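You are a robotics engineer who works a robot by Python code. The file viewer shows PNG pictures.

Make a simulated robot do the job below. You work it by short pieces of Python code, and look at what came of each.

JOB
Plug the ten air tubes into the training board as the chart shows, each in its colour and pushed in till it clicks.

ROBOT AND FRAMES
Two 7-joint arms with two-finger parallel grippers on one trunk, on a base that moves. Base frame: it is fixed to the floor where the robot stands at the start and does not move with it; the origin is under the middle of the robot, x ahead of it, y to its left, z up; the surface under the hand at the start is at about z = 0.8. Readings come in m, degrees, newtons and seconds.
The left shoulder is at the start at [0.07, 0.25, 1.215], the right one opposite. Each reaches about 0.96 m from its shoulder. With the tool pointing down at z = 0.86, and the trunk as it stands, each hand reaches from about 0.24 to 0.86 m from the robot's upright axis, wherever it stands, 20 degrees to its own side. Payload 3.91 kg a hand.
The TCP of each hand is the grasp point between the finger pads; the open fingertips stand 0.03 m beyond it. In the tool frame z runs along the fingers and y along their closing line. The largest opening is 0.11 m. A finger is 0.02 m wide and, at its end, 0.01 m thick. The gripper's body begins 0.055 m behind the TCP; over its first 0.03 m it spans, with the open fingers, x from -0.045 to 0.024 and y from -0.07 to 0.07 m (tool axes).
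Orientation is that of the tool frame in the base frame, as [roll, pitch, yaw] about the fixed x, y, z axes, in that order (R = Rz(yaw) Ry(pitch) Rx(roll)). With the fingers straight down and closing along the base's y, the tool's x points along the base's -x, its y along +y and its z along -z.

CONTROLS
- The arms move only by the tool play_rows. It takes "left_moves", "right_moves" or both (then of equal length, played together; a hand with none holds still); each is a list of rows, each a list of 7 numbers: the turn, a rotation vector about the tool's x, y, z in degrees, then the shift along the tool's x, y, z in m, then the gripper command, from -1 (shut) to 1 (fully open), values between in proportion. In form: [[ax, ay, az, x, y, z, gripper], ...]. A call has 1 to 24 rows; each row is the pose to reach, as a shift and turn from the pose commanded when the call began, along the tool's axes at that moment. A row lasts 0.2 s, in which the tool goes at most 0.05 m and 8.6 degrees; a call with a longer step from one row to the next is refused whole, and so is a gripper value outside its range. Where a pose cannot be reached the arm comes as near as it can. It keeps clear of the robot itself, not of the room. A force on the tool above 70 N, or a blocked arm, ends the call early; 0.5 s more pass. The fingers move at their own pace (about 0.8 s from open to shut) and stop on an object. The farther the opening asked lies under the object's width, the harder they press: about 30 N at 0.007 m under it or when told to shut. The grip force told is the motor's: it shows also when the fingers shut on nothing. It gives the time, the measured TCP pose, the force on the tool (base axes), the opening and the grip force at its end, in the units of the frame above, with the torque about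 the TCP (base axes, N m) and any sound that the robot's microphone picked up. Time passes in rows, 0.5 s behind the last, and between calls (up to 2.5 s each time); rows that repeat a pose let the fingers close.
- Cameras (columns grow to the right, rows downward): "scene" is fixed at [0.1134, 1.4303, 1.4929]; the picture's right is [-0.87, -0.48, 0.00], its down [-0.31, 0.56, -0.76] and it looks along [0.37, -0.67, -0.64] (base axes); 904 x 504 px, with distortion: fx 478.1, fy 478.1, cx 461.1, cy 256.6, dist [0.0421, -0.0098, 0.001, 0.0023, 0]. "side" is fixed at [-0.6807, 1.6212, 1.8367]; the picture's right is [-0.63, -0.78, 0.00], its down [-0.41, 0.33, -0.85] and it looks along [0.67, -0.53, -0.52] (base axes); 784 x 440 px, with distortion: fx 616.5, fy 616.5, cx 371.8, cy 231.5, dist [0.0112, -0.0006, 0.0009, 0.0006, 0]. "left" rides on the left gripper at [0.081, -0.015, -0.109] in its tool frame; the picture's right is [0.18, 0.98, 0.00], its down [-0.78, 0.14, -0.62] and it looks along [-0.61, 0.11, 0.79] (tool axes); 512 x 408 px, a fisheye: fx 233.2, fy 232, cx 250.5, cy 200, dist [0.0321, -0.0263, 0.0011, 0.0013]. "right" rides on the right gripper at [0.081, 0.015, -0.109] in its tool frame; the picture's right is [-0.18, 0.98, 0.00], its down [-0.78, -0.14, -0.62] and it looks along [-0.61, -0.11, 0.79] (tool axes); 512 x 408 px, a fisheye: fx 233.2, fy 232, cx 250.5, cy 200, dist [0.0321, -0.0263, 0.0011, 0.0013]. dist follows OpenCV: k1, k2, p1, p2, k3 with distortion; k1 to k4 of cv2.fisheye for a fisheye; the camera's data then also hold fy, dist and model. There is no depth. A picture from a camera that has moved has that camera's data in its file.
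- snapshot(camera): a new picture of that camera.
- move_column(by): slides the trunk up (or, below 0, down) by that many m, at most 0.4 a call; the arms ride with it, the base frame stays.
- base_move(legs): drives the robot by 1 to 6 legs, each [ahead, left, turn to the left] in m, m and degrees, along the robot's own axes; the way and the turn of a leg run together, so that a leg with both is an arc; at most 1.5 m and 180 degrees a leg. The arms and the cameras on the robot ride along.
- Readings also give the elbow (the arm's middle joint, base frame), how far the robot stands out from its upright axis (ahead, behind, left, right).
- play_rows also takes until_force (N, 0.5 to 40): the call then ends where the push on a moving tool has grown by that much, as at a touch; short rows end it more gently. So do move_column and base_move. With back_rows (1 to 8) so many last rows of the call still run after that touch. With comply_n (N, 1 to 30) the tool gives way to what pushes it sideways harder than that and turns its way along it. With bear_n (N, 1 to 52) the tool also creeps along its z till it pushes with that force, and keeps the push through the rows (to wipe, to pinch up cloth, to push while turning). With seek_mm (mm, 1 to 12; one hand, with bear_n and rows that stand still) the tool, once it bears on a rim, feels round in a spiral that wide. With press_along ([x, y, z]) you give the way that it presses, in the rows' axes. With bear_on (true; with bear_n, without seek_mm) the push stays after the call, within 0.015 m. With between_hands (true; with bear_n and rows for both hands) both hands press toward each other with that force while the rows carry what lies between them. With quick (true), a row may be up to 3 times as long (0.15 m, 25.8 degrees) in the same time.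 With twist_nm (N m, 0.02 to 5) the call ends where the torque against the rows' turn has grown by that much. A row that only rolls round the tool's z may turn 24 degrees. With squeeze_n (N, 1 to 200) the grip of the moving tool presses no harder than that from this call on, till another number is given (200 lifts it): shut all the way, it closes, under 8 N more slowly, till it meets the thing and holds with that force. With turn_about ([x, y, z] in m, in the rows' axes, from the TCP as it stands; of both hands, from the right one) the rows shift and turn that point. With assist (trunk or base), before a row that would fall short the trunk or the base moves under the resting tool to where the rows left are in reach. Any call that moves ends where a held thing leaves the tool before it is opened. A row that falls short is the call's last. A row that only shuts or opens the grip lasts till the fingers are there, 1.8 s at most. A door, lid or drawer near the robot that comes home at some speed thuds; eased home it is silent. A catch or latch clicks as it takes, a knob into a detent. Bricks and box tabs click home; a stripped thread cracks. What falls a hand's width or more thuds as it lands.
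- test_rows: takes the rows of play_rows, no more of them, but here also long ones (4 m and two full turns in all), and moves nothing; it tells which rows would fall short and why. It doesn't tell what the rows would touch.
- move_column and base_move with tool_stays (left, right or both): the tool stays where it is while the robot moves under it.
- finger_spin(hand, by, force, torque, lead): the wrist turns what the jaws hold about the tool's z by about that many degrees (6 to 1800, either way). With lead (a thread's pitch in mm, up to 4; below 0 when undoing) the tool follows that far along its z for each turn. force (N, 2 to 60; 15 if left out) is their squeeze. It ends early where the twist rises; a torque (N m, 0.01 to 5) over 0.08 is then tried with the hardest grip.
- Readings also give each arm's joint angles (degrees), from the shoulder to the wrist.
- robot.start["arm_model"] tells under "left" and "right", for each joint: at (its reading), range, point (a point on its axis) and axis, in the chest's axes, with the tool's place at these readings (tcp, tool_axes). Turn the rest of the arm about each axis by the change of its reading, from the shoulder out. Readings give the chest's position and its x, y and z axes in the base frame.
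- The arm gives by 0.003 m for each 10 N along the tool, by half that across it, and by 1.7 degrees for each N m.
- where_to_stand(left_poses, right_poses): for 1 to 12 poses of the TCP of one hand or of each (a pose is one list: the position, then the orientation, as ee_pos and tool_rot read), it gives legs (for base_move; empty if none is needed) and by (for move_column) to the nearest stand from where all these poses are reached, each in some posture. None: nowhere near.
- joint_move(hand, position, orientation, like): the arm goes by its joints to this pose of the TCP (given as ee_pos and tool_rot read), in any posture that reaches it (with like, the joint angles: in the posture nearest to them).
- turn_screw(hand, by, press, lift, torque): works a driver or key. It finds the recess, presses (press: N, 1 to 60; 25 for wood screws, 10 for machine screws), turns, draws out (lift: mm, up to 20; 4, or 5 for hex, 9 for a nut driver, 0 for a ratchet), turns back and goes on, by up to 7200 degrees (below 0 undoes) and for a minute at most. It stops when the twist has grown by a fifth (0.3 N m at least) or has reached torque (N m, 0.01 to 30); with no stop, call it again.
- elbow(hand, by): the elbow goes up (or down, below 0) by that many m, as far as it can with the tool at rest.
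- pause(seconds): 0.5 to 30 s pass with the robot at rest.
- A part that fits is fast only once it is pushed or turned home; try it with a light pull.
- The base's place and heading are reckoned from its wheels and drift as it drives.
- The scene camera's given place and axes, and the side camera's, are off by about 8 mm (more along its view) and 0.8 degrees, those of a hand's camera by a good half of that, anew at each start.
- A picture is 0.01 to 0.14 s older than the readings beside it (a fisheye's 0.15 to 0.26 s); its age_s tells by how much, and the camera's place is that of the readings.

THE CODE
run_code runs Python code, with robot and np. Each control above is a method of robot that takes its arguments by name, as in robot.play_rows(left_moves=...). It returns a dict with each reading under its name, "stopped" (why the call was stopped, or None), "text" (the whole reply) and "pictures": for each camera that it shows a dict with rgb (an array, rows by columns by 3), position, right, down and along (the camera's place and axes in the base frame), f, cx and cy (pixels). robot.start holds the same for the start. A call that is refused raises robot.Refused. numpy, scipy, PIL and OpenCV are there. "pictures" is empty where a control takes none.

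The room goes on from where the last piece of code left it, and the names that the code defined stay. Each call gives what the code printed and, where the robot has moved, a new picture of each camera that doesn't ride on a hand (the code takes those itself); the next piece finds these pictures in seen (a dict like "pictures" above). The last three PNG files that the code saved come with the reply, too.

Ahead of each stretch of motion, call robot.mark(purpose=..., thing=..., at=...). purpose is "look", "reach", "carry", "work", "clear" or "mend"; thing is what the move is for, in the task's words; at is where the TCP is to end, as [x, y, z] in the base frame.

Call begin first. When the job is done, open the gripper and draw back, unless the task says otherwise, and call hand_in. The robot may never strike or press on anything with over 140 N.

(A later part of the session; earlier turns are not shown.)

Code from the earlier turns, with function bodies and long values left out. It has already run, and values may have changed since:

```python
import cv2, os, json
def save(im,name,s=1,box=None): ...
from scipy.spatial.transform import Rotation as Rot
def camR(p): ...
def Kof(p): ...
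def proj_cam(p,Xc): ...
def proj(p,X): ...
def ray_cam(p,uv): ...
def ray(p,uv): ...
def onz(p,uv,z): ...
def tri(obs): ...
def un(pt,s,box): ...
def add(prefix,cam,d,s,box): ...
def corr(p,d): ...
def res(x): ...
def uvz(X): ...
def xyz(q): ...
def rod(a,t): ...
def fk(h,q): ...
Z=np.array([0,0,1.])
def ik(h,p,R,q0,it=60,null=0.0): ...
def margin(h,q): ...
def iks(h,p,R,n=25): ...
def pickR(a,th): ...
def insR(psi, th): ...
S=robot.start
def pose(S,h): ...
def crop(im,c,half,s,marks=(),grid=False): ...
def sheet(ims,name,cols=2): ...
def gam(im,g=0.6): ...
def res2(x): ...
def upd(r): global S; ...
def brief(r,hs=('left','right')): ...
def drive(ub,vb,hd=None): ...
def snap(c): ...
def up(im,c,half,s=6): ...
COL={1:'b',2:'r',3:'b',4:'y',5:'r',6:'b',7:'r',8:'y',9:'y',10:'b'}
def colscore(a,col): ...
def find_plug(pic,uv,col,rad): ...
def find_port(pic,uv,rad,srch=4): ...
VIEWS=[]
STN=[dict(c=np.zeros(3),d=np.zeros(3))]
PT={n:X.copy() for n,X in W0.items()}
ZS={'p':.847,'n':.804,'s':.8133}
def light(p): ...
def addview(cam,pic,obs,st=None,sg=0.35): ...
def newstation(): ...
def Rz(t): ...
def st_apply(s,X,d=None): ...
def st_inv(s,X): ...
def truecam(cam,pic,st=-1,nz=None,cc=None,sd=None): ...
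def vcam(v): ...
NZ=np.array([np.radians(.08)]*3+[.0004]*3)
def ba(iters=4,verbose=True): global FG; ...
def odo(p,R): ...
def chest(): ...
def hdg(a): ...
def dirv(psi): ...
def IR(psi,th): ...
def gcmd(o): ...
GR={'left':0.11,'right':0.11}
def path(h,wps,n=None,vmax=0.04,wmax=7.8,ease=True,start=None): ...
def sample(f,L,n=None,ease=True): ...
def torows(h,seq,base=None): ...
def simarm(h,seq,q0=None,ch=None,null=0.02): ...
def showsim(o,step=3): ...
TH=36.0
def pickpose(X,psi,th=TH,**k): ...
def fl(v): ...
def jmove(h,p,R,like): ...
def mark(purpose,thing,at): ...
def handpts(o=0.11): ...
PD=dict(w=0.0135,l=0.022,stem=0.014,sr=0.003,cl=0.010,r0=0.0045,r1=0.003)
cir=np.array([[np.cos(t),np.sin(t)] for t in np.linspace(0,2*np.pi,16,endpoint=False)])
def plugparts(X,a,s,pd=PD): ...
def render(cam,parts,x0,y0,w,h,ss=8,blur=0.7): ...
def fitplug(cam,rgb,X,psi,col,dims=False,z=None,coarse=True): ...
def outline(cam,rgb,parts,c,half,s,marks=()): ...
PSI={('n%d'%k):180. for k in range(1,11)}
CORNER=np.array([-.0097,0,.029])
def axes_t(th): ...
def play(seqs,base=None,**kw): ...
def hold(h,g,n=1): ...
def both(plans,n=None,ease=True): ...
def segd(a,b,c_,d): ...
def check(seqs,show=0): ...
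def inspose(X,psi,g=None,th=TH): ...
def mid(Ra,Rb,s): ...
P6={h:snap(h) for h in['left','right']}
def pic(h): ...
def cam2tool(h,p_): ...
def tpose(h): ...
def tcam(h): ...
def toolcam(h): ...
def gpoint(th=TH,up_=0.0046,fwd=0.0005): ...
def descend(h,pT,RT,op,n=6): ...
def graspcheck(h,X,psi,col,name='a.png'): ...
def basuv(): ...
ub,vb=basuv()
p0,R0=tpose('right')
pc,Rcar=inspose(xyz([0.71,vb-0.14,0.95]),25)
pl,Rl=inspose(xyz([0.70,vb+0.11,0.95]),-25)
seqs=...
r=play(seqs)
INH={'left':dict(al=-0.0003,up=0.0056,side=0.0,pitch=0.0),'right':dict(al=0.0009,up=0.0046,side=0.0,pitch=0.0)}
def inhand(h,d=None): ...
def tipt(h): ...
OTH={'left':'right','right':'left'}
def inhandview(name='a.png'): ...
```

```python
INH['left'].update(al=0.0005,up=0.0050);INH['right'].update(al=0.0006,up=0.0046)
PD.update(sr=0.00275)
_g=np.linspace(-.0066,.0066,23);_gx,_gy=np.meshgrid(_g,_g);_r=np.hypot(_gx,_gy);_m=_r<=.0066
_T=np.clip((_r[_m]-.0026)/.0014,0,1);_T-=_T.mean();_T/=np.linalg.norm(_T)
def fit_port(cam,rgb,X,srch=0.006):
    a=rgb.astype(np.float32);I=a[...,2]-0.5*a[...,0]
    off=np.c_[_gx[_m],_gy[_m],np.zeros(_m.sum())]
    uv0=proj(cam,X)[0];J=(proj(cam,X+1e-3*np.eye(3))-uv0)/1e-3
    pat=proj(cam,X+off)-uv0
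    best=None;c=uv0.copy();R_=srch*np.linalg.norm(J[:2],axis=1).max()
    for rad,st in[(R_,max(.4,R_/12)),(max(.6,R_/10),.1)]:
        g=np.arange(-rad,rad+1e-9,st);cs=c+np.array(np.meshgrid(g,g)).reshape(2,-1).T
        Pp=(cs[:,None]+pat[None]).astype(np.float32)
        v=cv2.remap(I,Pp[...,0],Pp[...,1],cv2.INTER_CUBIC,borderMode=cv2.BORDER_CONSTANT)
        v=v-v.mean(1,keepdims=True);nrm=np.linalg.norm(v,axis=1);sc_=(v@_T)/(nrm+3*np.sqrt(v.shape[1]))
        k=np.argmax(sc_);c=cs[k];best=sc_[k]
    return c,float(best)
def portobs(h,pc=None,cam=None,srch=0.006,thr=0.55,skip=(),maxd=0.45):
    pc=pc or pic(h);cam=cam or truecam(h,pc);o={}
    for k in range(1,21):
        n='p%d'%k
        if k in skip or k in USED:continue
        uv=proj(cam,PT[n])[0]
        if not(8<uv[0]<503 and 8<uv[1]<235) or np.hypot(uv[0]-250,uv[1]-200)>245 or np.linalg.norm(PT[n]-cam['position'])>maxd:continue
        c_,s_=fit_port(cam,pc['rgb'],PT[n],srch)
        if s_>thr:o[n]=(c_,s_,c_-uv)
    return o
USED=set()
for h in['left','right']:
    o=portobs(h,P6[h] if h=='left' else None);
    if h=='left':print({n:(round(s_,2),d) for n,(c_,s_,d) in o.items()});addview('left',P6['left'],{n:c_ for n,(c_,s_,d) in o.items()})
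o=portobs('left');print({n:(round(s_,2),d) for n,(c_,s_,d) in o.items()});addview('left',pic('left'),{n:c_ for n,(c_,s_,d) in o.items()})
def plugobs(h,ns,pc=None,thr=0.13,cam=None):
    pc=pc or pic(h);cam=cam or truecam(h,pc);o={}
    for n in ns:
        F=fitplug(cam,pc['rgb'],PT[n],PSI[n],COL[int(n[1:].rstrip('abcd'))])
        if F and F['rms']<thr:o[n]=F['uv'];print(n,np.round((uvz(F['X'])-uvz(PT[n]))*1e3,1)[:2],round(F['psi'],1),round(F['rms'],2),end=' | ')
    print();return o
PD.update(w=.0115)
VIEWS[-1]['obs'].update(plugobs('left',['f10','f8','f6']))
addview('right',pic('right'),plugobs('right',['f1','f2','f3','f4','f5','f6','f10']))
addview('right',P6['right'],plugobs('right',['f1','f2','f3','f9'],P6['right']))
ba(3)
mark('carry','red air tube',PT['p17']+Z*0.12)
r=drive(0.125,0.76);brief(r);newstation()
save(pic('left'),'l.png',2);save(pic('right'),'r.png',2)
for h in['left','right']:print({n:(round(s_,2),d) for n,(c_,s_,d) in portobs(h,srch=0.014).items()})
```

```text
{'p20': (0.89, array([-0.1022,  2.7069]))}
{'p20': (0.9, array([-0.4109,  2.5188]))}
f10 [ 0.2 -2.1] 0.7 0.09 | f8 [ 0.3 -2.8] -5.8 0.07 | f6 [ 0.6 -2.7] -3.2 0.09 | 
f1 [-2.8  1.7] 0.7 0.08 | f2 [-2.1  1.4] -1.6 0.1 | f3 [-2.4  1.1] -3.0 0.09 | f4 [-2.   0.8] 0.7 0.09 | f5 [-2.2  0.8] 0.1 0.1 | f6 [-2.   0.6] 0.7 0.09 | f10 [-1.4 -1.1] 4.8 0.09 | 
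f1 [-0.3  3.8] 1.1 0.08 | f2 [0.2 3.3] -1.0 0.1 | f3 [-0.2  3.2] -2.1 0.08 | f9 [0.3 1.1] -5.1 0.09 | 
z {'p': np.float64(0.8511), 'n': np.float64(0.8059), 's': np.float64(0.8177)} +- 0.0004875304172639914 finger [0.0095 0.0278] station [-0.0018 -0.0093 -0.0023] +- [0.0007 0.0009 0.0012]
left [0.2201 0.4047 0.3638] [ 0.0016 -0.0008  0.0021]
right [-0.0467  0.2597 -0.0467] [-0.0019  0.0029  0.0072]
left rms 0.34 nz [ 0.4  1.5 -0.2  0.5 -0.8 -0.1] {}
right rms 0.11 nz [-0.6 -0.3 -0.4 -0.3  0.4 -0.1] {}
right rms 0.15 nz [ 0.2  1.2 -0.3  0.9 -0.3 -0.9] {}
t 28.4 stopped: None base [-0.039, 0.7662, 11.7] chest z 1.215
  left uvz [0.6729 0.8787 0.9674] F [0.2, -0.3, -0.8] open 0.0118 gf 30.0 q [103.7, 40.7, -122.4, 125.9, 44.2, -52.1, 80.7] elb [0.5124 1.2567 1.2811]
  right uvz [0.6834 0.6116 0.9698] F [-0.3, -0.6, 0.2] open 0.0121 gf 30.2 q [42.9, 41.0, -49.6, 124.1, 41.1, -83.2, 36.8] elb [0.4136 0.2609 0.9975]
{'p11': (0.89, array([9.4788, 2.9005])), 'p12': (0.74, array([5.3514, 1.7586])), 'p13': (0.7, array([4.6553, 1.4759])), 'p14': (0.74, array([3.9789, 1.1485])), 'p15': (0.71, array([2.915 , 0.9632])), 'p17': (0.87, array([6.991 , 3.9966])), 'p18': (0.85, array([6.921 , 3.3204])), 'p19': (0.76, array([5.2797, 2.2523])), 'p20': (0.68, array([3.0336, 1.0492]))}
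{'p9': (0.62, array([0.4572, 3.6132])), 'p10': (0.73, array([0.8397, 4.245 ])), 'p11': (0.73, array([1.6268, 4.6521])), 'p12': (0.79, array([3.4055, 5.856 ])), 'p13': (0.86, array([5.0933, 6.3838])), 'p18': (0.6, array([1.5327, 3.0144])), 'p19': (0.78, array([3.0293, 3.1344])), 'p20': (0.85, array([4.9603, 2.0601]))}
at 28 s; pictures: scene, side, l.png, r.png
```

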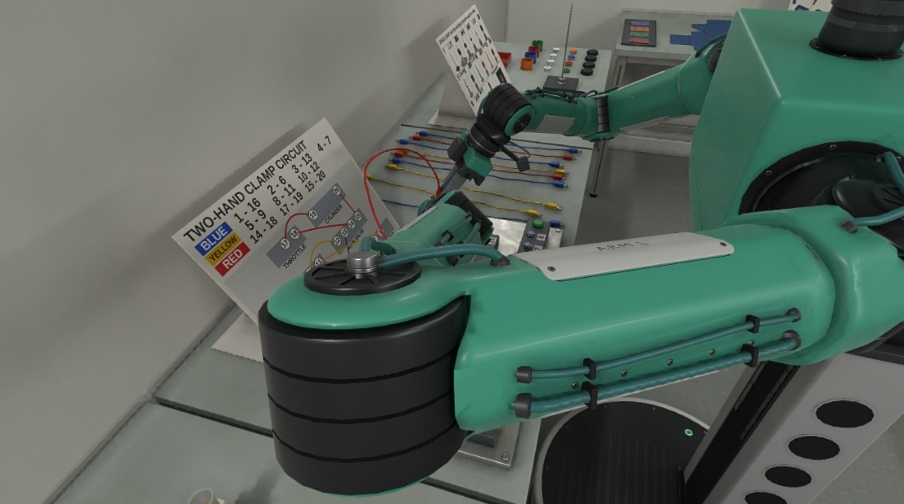

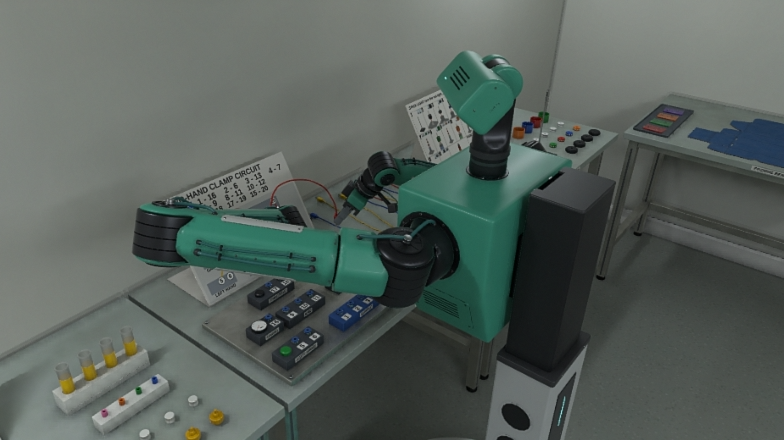

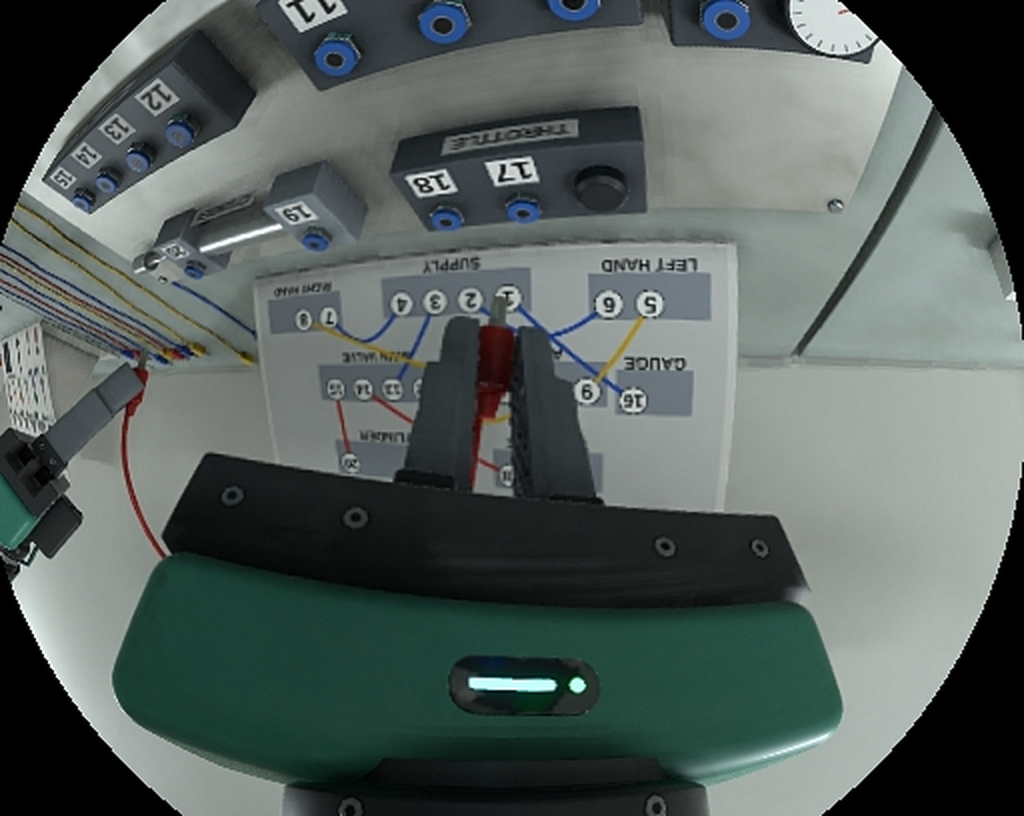

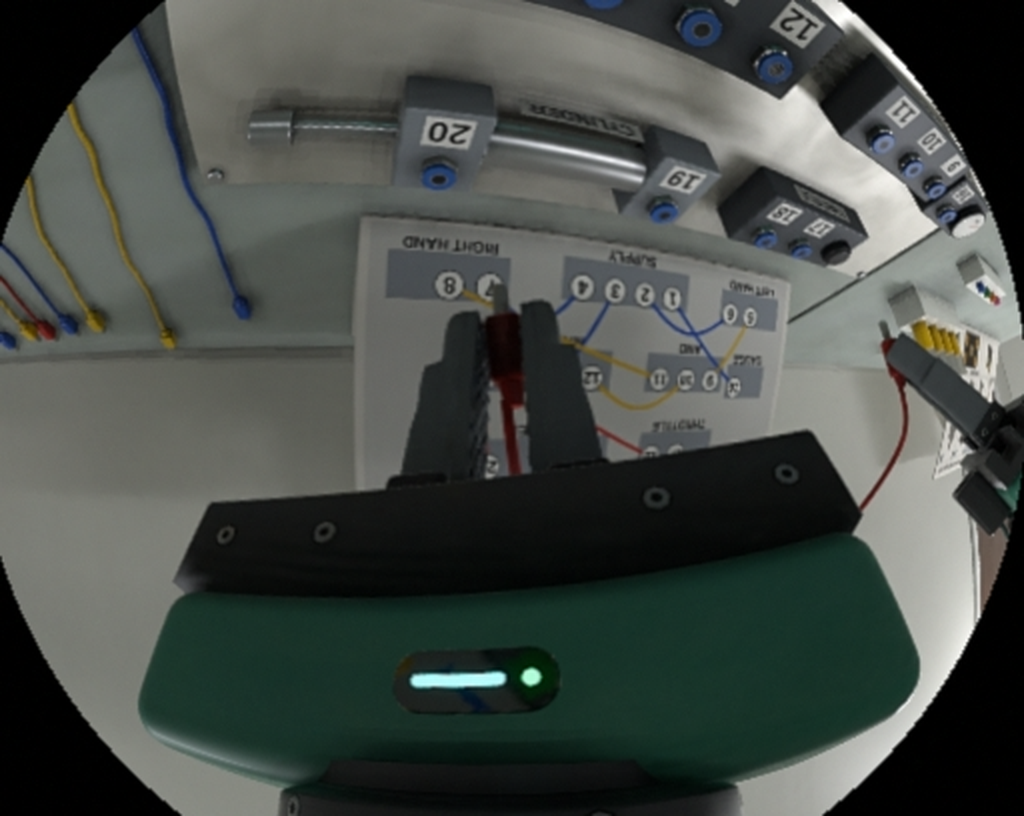

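```python
def locate(hs=('left','right'),srch=0.014,thr=0.62,verbose=True):
    vs=[]
    for h in hs:
        o=portobs(h,srch=srch,thr=thr)
        if o:vs.append((h,addview(h,pic(h),{n:c_ for n,(c_,s_,d) in o.items()})))
    ba(2,False)
    for h,v in vs:
        o=portobs(h,cam=vcam(v),srch=0.002,thr=thr);v['obs']={n:c_ for n,(c_,s_,d) in o.items()}
    ba(2,False)
    for h,v in vs:
        bad=[n for n in v['obs'] if np.linalg.norm(v['res'][n])>1.2]
        for n in bad:del v['obs'][n]
        if verbose:print(h,'ports',list(v['obs']),'bad',bad,'rms %.2f'%np.sqrt(np.mean([v['res'][n]@v['res'][n] for n in v['obs']] or [0])),'nz',np.round(v['nz']/NZ,1))
    if verbose:print('station',STN[-1]['d'],'z',{k:round(float(v),4) for k,v in ZS.items()})
    return dict(vs)
locate()
def tippose(h,X,psi):
    t,a=tipt(h);R=IR(psi,TH+INH[h]['pitch']);return X-R@t,R
pT,RT=tippose('left',PT['p17']+Z*0.010,-25)
p0,R0=tpose('left')
pr,Rr=tippose('right',xyz([0.72,0.62,0.915]),25)
seqs=both({'left':([(pT+Z*.02,RT,0),(pT,RT,0)],0,1),'right':([(pr,Rr,0)],0,1)},n=5)
check(seqs)
mark('carry','red air tube to port 17',pT)
r=play(seqs);brief(r)
def aim(h,k,name='a.png',vs=None):
    vs=vs or locate([h],srch=0.004)
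    cam=vcam(vs[h]) if h in vs else tcam(h)
    tc=toolcam(h);Rt=camR(cam)@camR(tc).T;pt=cam['position']-Rt@tc['position']
    t,a=tipt(h);tip=pt+Rt@t;d=PT['p%d'%k]-tip
    print('port-tip uvz mm',np.round(uvz(d)*1e3,1),'axis',np.round(np.degrees(uvz(Rt@a)[:2]),2))
    X,a=inhand(h);parts=[pt+q@Rt.T for q in plugparts(X,a,np.array([0,1.,0]))]
    ring=[PT['p%d'%k]+np.c_[cir*r_,np.zeros(16)] for r_ in(.0032,.008)]
    ims=[outline(cam,gam(pic(h),.75),parts+ring,proj(cam,tip)[0],(35,40),9)]
    oc=tcam(OTH[h]);ims.append(outline(oc,gam(pic(OTH[h]),.75),parts+ring,proj(oc,tip)[0],(26,30),12))
    sheet(ims,name)
    return d,(pt,Rt)
d,pp=aim('left',17)
```

```text
left ports ['p10', 'p11', 'p12', 'p13', 'p14', 'p15', 'p16', 'p17', 'p18', 'p19', 'p20'] bad [] rms 0.31 nz [ 1.  -0.5  0.3 -0.6 -1.9 -0.3]
right ports ['p9', 'p10', 'p11', 'p12', 'p13', 'p19', 'p20'] bad [] rms 0.26 nz [-0.3 -0.8 -0.8  0.1 -0.4  1.2]
station [-0.0028 -0.0196  0.0044] z {'p': 0.8517, 'n': 0.8061, 's': 0.8181}
left rows 5 ik ok True min margin 21 end q [  93   38 -119  115   40  -48   76] min elbow z 1.22 hand min z 0.874 max u 0.738 v 0.791..0.965
right rows 5 ik ok True min margin 21 end q [ 45  38 -52 118  40 -81  36] min elbow z 0.99 hand min z 0.928 max u 0.735 v 0.490..0.677
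arm gap min 0.250; plug distance max 0.247 end 0.234
every row is in reach
t 30.0 stopped: None base [-0.0389, 0.7661, 11.7] chest z 1.2166
  left uvz [0.7087 0.8731 0.9027] F [0.2, 0.4, 0.6] open 0.0118 gf 29.7 q [95.9, 37.0, -123.3, 116.0, 38.7, -47.0, 80.5] elb [0.5304 1.2355 1.2374]
  right uvz [0.7065 0.6288 0.9583] F [-0.9, 0.1, -0.3] open 0.0121 gf 30.3 q [44.0, 37.4, -51.1, 119.1, 39.4, -82.1, 35.5] elb [0.4319 0.2787 0.9889]
  >> left joints allow a turn about the tool's z of: [280.0, -180.0]
  >> right joints allow a turn about the tool's z of: [180.0, -270.0]
left ports ['p10', 'p11', 'p12', 'p17', 'p18', 'p19'] bad [] rms 0.44 nz [ 0.6 -0.7  0.1 -3.4 -1.   1.3]
station [-0.0028 -0.0203  0.0038] z {'p': 0.8515, 'n': 0.8058, 's': 0.8179}
port-tip uvz mm [ 1.7  1.2 -8.5] axis [0.23 0.14]
at 30 s; pictures: scene, side, a.png
```

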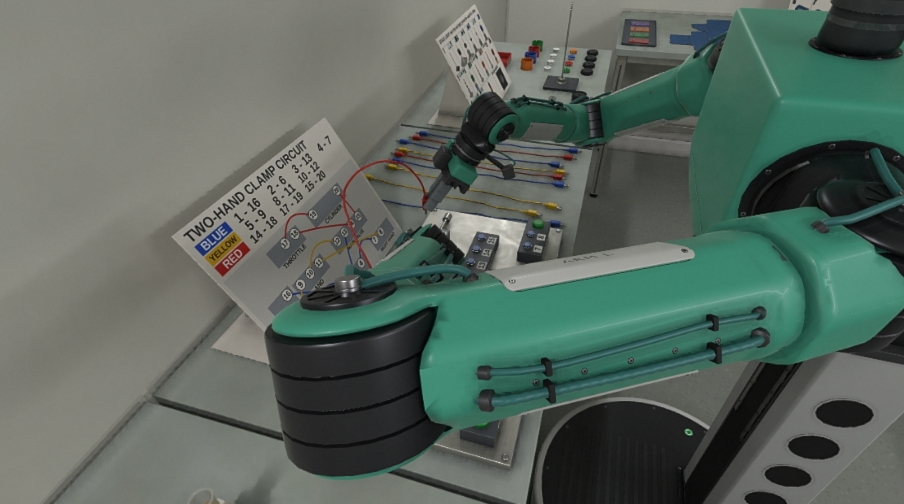

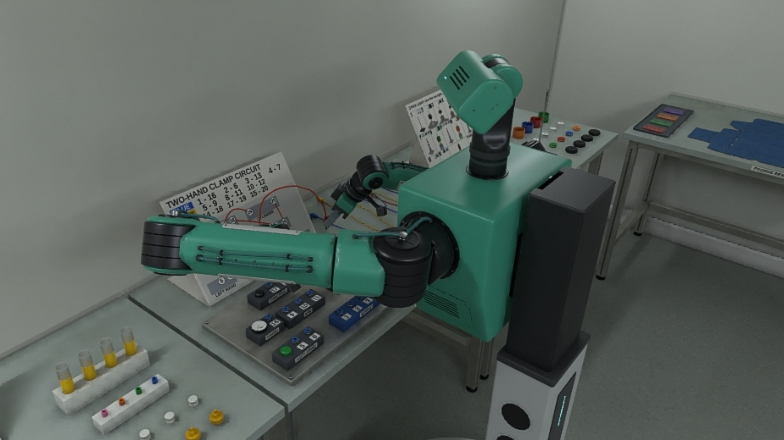

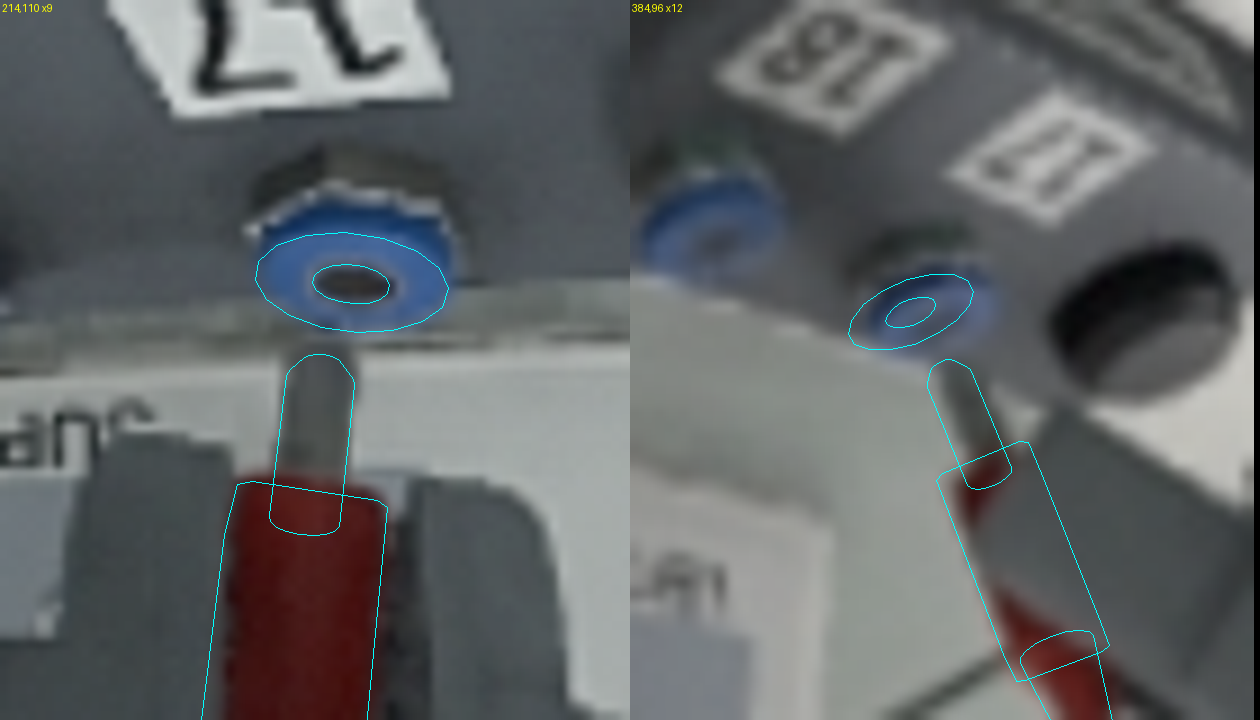

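```python
NZ=np.array([np.radians(.12)]*3+[.0008]*3)
vL=VIEWS[-1]
vs=locate(['right'],srch=0.004);vs['left']=vL;ba(3)
def aim(h,k,name='a.png',vs=None):
    vs=vs or locate([h,OTH[h]],srch=0.005)
    cam=vcam(vs[h]) if h in vs else tcam(h)
    tc=toolcam(h);Rt=camR(cam)@camR(tc).T;pt=cam['position']-Rt@tc['position']
    t,a=tipt(h);tip=pt+Rt@t;d=PT['p%d'%k]-tip
    print('port-tip uvz mm',np.round(uvz(d)*1e3,1),'axis',np.round(np.degrees(uvz(Rt@a)[:2]),2))
    X,a=inhand(h);parts=[pt+q@Rt.T for q in plugparts(X,a,np.array([0,1.,0]))]
    ring=[PT['p%d'%k]+np.c_[cir*r_,np.zeros(16)] for r_ in(.0032,.008)]
    ims=[outline(cam,gam(pic(h),.75),parts+ring,proj(cam,tip)[0],(35,40),9)]
    oc=vcam(vs[OTH[h]]) if OTH[h] in vs else tcam(OTH[h]);ims.append(outline(oc,gam(pic(OTH[h]),.75),parts+ring,proj(oc,tip)[0],(26,30),12))
    sheet(ims,name)
    return d,(pt,Rt)
d,pp=aim('left',17,vs=vs)
```

```text
right ports ['p12', 'p19', 'p20'] bad [] rms 0.13 nz [ 0.5 -0.8 -0.8 -1.8 -1.4  0.2]
station [-0.0025 -0.0209  0.0032] z {'p': 0.8517, 'n': 0.8063, 's': 0.8182}
z {'p': np.float64(0.8517), 'n': np.float64(0.8063), 's': np.float64(0.8182)} +- 0.0005615187177190731 finger [0.0095 0.0283] station [-0.0025 -0.0209  0.0032] +- [0.0012 0.0016 0.0023]
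left [0.1323 0.4337 0.368 ] [ 0.0015 -0.0013  0.0024]
right [-0.1183  0.2008 -0.0798] [-0.0017  0.0023  0.0077]
right rms 0.22 nz [-0.4 -0.  -0.5  1.9 -0.2  1.4] {}
left rms 0.2 nz [ 0.2  0.   0.3 -2.  -1.   0.8] {}
right rms 0.13 nz [ 0.5 -0.8 -0.8 -1.8 -1.4  0.2] {}
port-tip uvz mm [ 1.4  1.6 -8. ] axis [0.26 0.18]
at 30 s; pictures: a.png
```

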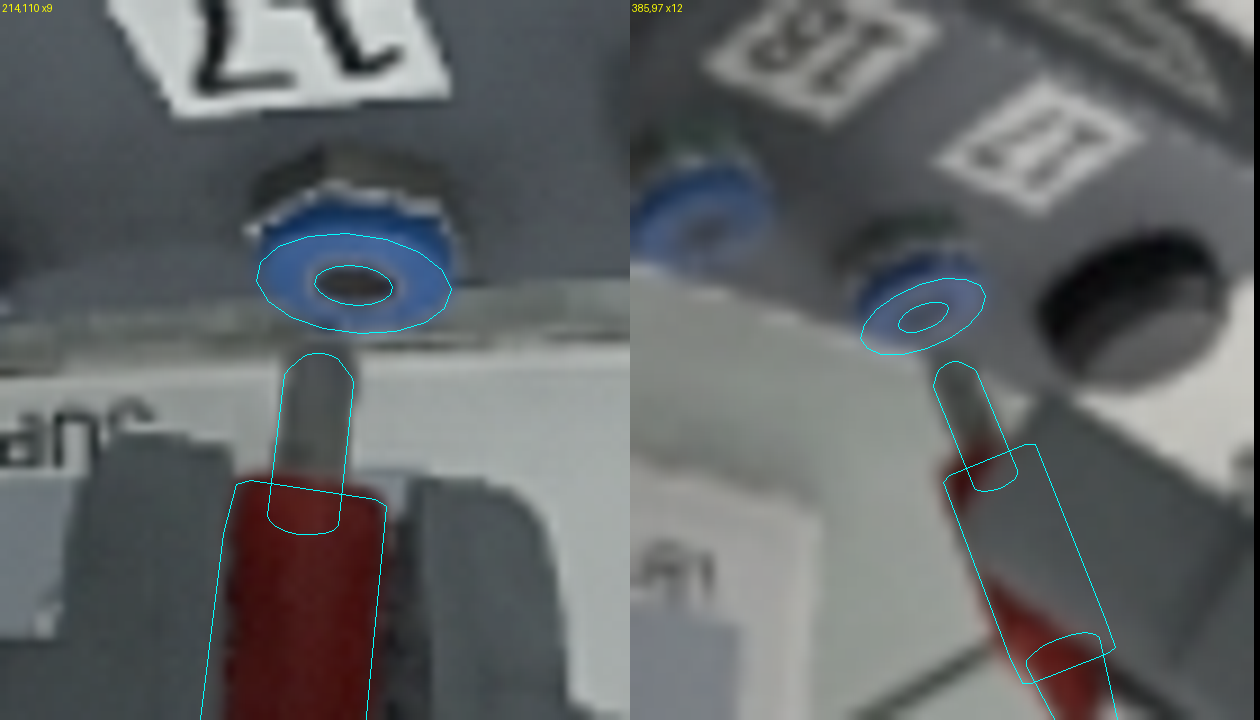

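```python
def pushrows(h,d,pp,depth=0.018,step=0.004):
    pt,Rt=pp;lat=np.array([d[0],d[1],0]);gap=-d[2]
    zs=[max(gap-0.004,0.001)*.5,max(gap-.004,.001)]+list(np.arange(max(gap-.004,.001)+step,gap+depth+step/2,step))
    return [(pt+lat*(1 if i else .7)-Z*z,Rt,0) for i,z in enumerate(zs)]
seq=pushrows('left',d,pp)
mark('work','red air tube into port 17',seq[-1][0])
z0=S['left_ee_pos'][2];print(len(seq))
r=play({'left':seq},base={'left':pp},until_force=10);brief(r,['left']);print(r['left_moment'],'went down',z0-S['left_ee_pos'][2])
def look(h,name='a.png'):
    X,a=inhand(h);tc=toolcam(h);p,R=tpose(h);oc=tcam(OTH[h]);parts=plugparts(X,a,np.array([0,1.,0]))
    sheet([outline(tc,gam(pic(h),.75),parts[:1],proj(tc,X+a*.015)[0],(35,40),9),crop(gam(pic(OTH[h]),.75),proj(oc,p+R@(X+a*.012))[0],(26,30),12)],name)
look('left')
```

```text
7
t 32.1 stopped: stopped in row 7 (left hand): the force on the tool changed by as much as was asked; the commanded pose now lies on the row's line, as far along as the tool got base [-0.0389, 0.7661, 11.7] chest z 1.2164
  left uvz [0.7097 0.8756 0.8851] F [-1.1, 1.0, -4.4] open 0.0118 gf 29.7 q [93.4, 37.0, -122.9, 114.8, 36.4, -47.0, 80.8] elb [0.5337 1.2371 1.2245]
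  >> left joints allow a turn about the tool's z of: [280.0, -190.0]
  >> stopped in row 7 (left hand): the force on the tool changed by as much as was asked; the commanded pose now lies on the row's line, as far along as the tool got
[0.0, 0.06, 0.0] went down 0.01759999999999995
at 32 s; pictures: scene, side, a.png
```

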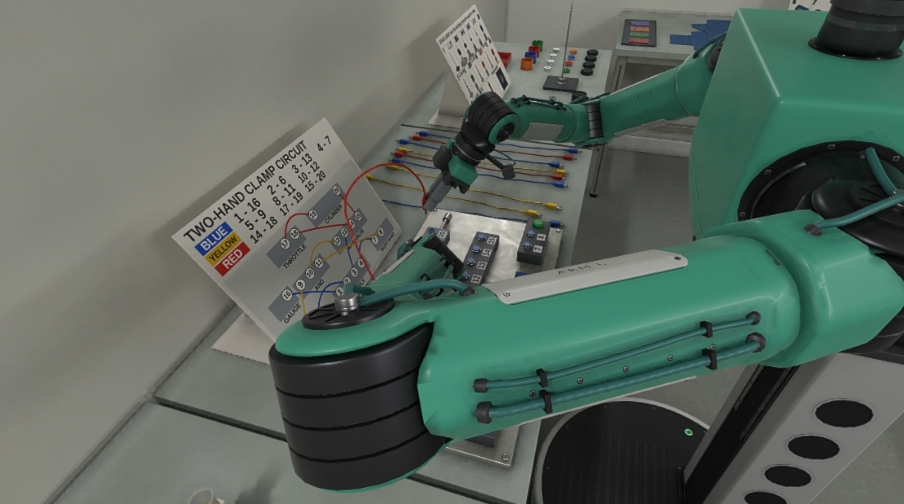

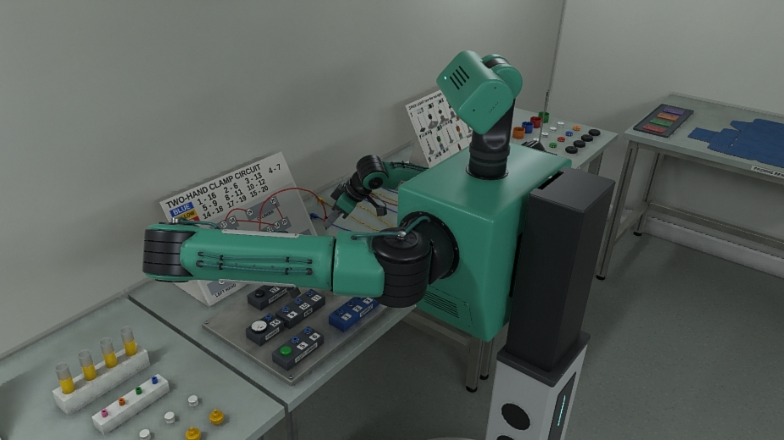

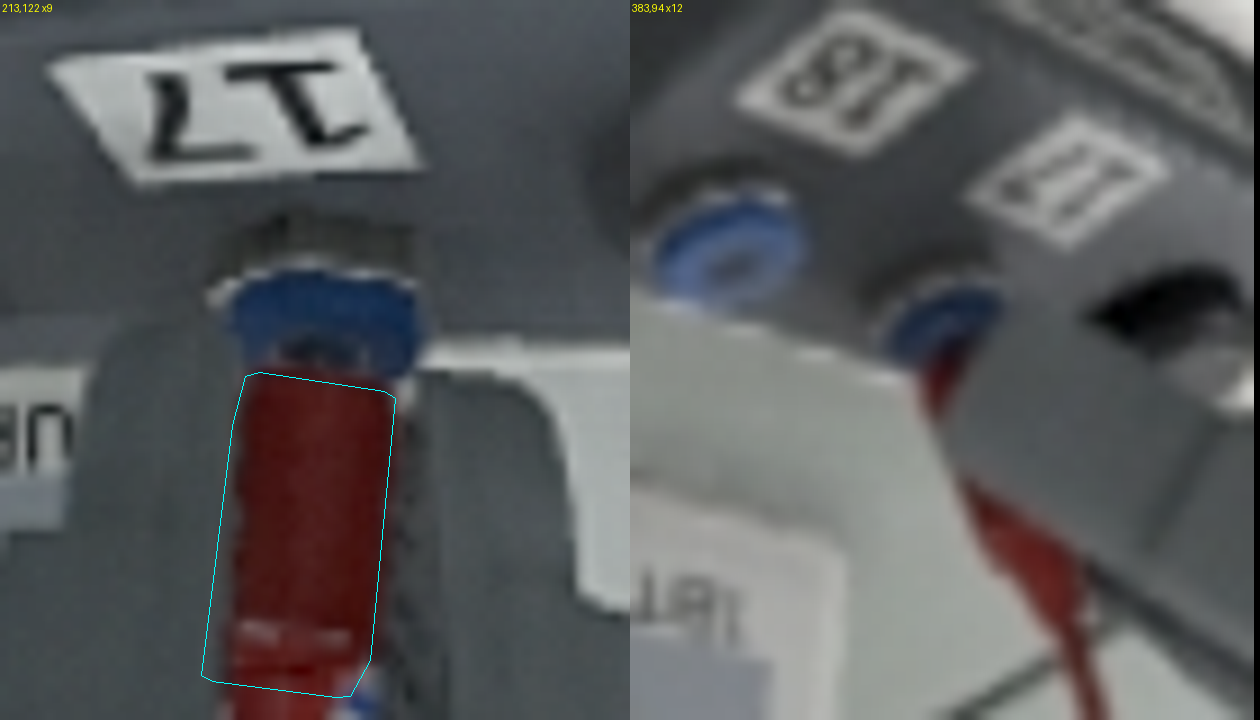

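```python
p,R=tpose('left');z0=S['left_ee_pos'][2]
seq=[(p-Z*z,R,0) for z in np.arange(.002,.0141,.002)]
r=play({'left':seq},until_force=28);brief(r,['left']);print(r['left_moment'],'went down',z0-S['left_ee_pos'][2])
look('left')
```

```text
t 33.8 stopped: None base [-0.039, 0.7661, 11.7] chest z 1.2155
  left uvz [0.7097 0.8757 0.8836] F [-6.9, 2.4, 20.8] open 0.0118 gf 30.0 q [92.2, 37.2, -122.4, 114.2, 35.1, -46.6, 81.1] elb [0.5295 1.2379 1.2189]
  >> left joints allow a turn about the tool's z of: [280.0, -190.0]
  >> heard: snap
[-0.06, -0.11, 0.06] went down 0.0014999999999999458
at 34 s; pictures: scene, side, a.png
```

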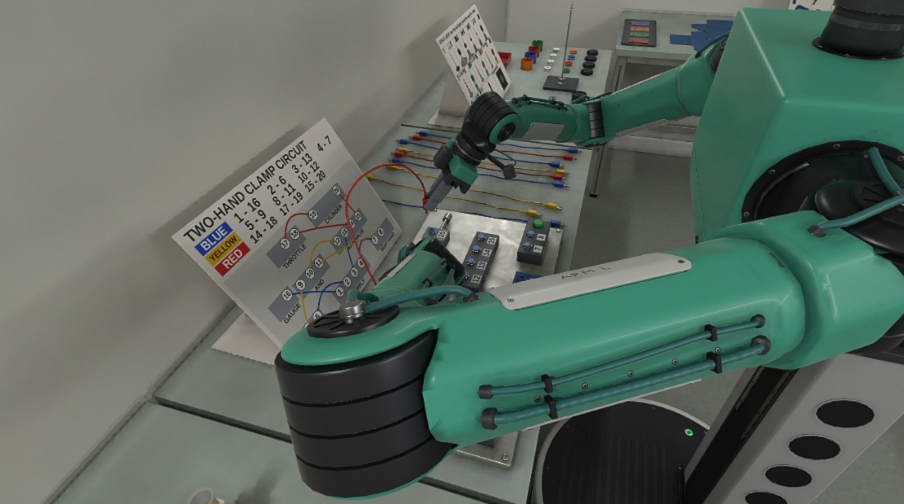

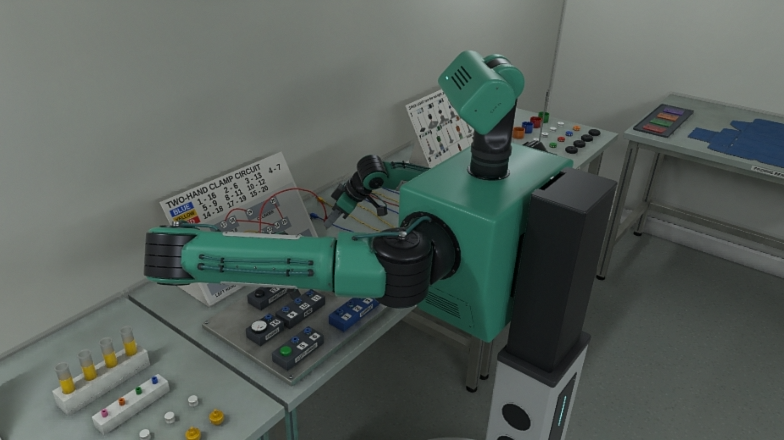

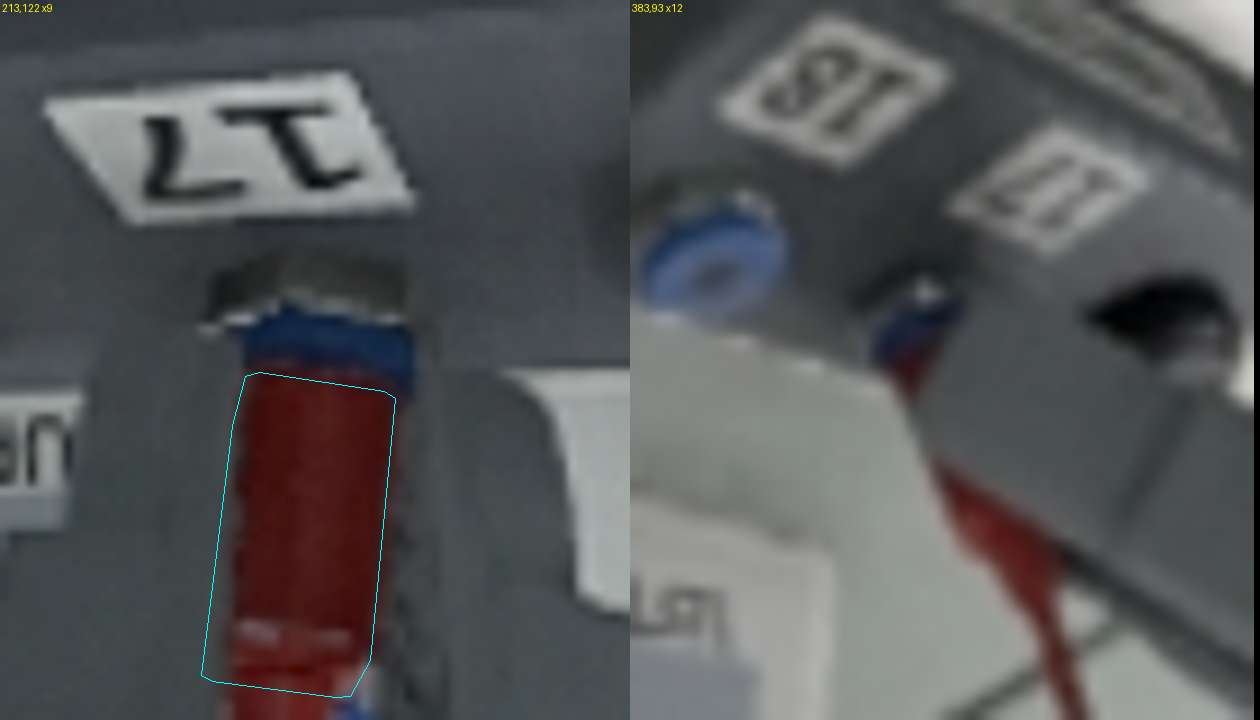

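```python
p,R=tpose('left');z0=S['left_ee_pos'][2]
mark('work','light pull on the red tube in port 17',p)
r=play({'left':[(p+Z*z,R,0) for z in(.007,.0135)]});brief(r,['left']);print(r['left_moment'],'went up',S['left_ee_pos'][2]-z0)
look('left')
```

```text
t 34.5 stopped: None base [-0.0389, 0.7661, 11.7] chest z 1.2158
  left uvz [0.7098 0.8759 0.8841] F [-4.9, 1.9, -5.1] open 0.0118 gf 29.7 q [93.0, 37.0, -122.5, 114.4, 37.5, -46.7, 79.9] elb [0.5344 1.2365 1.2237]
  >> left joints allow a turn about the tool's z of: [280.0, -190.0]
[0.04, 0.27, -0.02] went up 0.0004999999999999449
at 35 s; pictures: scene, side, a.png
```

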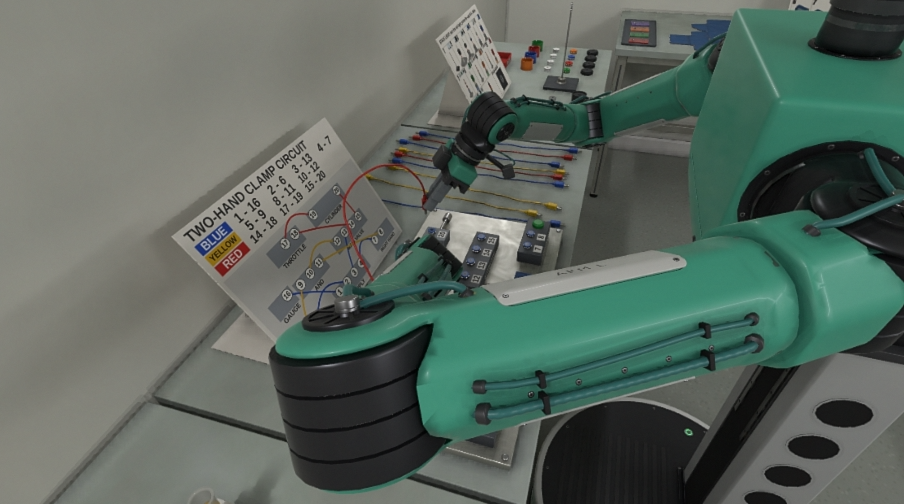

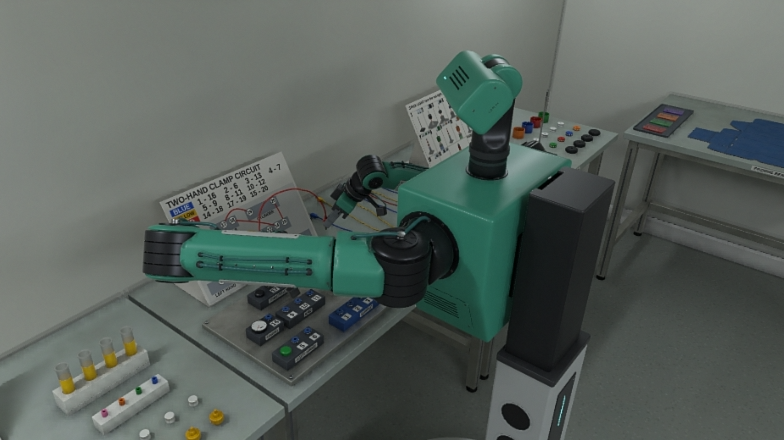

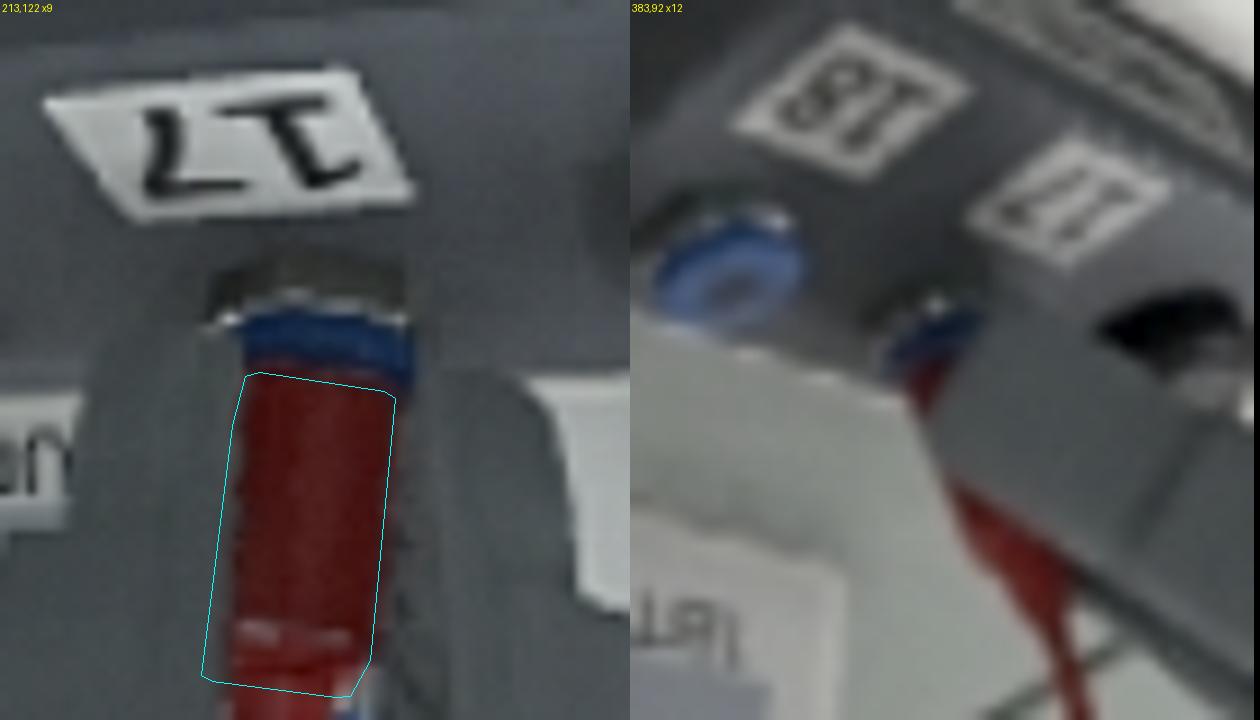

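```python
USED.add(17)
OPEN=0.026
def release(h,target):
    p,R=tpose(h);back=-R[:,2];hb=np.array([back[0],back[1],0]);hb/=np.linalg.norm(hb)
    first=[(p-Z*.002,R,OPEN),(p-Z*.002,R,OPEN)]
    f,L=path(h,[(p+back*.025+hb*.015,R,OPEN),(target[0],target[1],OPEN)],start=(p-Z*.002,R,OPEN))
    return first+sample(f,L)
def pad(seqs,late=()):
    N=max(len(s) for s in seqs.values())
    for h,s in seqs.items():
        if h in late: seqs[h]=hold(h,GR[h],N-len(s))+s
        else: seqs[h]=s+[s[-1]]*(N-len(s))
    return seqs
def hover(h,k,psi,via=(),n=None,gap=0.009):
    pT,RT=tippose(h,PT['p%d'%k]+Z*gap,psi)
    f,L=path(h,list(via)+[(pT+Z*.02,RT,0),(pT,RT,0)]);return sample(f,L,n)
sl=release('left',inspose(xyz([0.62,0.92,0.99]),-25))
seqs=pad({'left':sl,'right':hover('right',19,25,n=5)},late=['right'])
check(seqs)
mark('carry','red air tube to port 19',seqs['right'][-1][0])
r=play(seqs);brief(r)
d,pp=aim('right',19)
```

```text
left rows 8 ik ok True min margin 6 end q [ 104   59 -117  138   49  -57   69] min elbow z 1.21 hand min z 0.850 max u 0.739 v 0.791..1.034
right rows 8 ik ok True min margin 26 end q [ 44  25 -61 110  28 -80  41] min elbow z 0.96 hand min z 0.873 max u 0.737 v 0.505..0.773
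arm gap min 0.229; plug distance max 0.251 end 0.251
every row is in reach
t 37.2 stopped: None base [-0.0389, 0.7661, 11.7] chest z 1.2156
  left uvz [0.6076 0.9486 1.0103] F [-0.8, -0.7, -0.6] open 0.0259 gf 0.0 q [111.4, 56.7, -124.8, 139.3, 47.7, -53.9, 73.4] elb [0.4238 1.3357 1.286 ]
  right uvz [0.7083 0.7255 0.9038] F [0.1, 0.2, -0.8] open 0.0121 gf 30.4 q [42.9, 24.9, -59.1, 111.3, 27.7, -81.1, 40.3] elb [0.4523 0.3576 0.9495]
  >> left joints allow a turn about the tool's z of: [260.0, -110.0]
  >> right joints allow a turn about the tool's z of: [140.0, -290.0]
right ports ['p10', 'p11', 'p18', 'p19', 'p20'] bad [] rms 0.14 nz [-0.1 -0.6  0.  -1.3 -0.4  0.1]
left ports ['p9', 'p10', 'p11', 'p12', 'p13', 'p16', 'p18', 'p19'] bad [] rms 0.13 nz [ 0.4  0.2  0.5 -0.  -0.4  0.6]
station [-0.0024 -0.0209  0.0026] z {'p': 0.8519, 'n': 0.8065, 's': 0.8184}
port-tip uvz mm [-0.1  1.  -8.2] axis [ 0.06 -0.07]
at 37 s; pictures: scene, side, a.png
```

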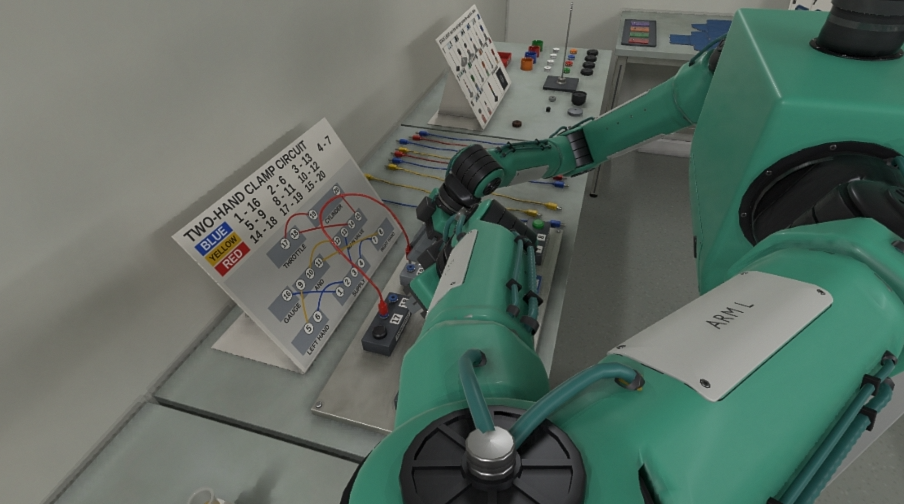

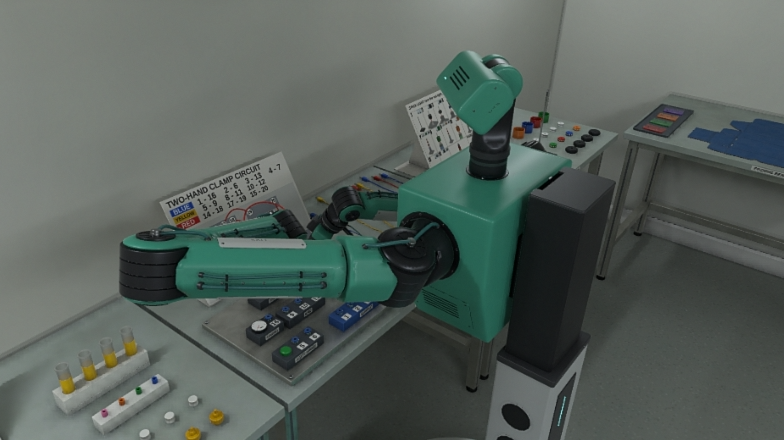

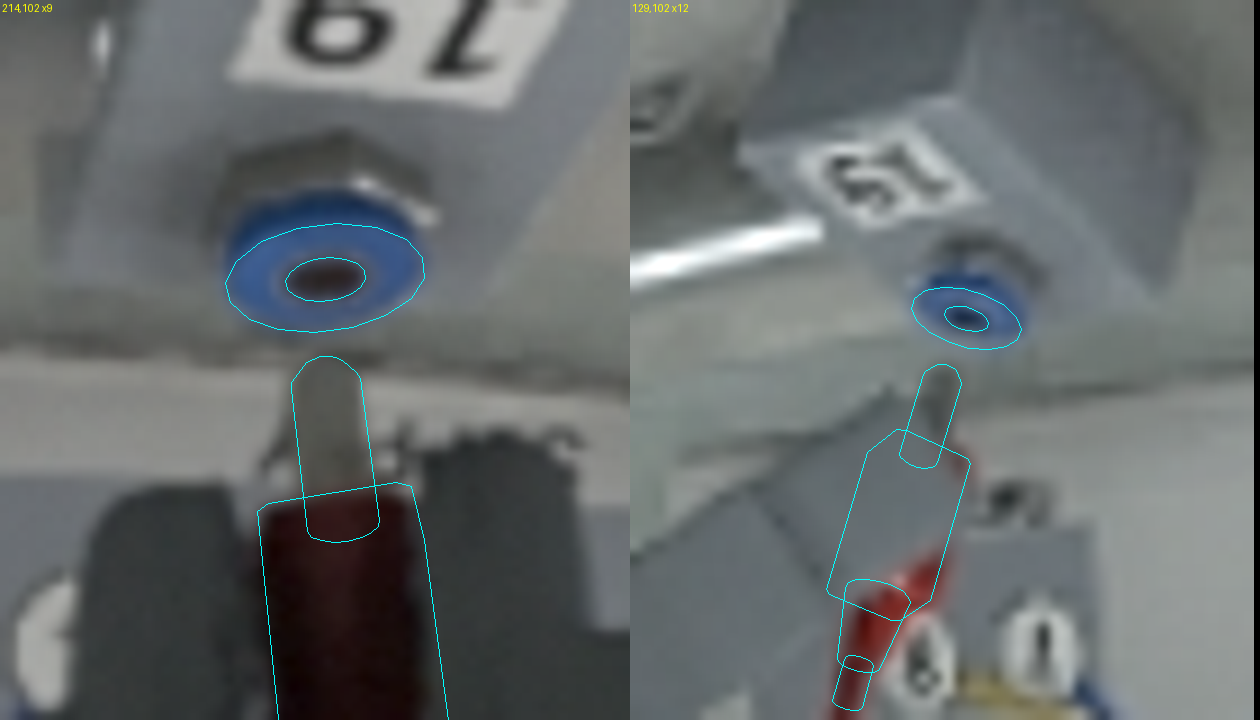

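```python
def pushrows(h,d,pp,depth=0.024):
    pt,Rt=pp;lat=np.array([d[0],d[1],0]);gap=-d[2];z1=max(gap-.004,.001)
    zs=[z1*.5,z1]+list(np.linspace(z1,gap+depth,7)[1:])
    return [(pt+lat*(1 if i else .7)-Z*z,Rt,0) for i,z in enumerate(zs)]
def push(h,k,col,d,pp):
    seq=pushrows(h,d,pp)
    mark('work','%s air tube into port %d'%(col,k),pp[0]+d-Z*.013)
    z0=S[h+'_ee_pos'][2]
    r=play({h:seq},base={h:pp},until_force=30);brief(r,[h]);print('went down %.1f mm, gap was %.1f'%((z0-S[h+'_ee_pos'][2])*1e3,-d[2]*1e3))
    return 'snap' in r['text'] or 'click' in r['text']
def pull(h,k,col):
    p,R=tpose(h);z0=S[h+'_ee_pos'][2];fz=S[h+'_ft_force'][2];up_=(fz+6)/1.9e3
    mark('work','light pull on the %s tube in port %d'%(col,k),p)
    r=play({h:[(p+Z*up_*s,R,0) for s in(.55,1)]});brief(r,[h]);print('went up %.1f mm'%((S[h+'_ee_pos'][2]-z0)*1e3))
    ok=S[h+'_ft_force'][2]<-3 and S[h+'_ee_pos'][2]-z0<0.003
    if ok:USED.add(k)
    return ok
ok=push('right',19,'red',d,pp)
if ok:print('holds',pull('right',19,'red'))
look('right')
```

```text
t 39.1 stopped: None base [-0.039, 0.7661, 11.7] chest z 1.2149
  right uvz [0.7082 0.7276 0.8821] F [-3.0, -2.4, 22.2] open 0.0121 gf 29.6 q [40.9, 24.9, -59.8, 109.7, 25.3, -77.7, 40.0] elb [0.4442 0.3564 0.9459]
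  >> right joints allow a turn about the tool's z of: [140.0, -290.0]
  >> heard: snap
went down 21.7 mm, gap was 8.2
t 39.8 stopped: None base [-0.0389, 0.7661, 11.7] chest z 1.2151
  right uvz [0.7088 0.7279 0.8826] F [-0.7, -1.0, -5.5] open 0.0121 gf 29.9 q [41.3, 24.7, -59.7, 109.9, 26.3, -79.2, 40.0] elb [0.4467 0.3554 0.9424]
  >> right joints allow a turn about the tool's z of: [140.0, -290.0]
went up 0.5 mm
holds True
at 40 s; pictures: scene, side, a.png
```

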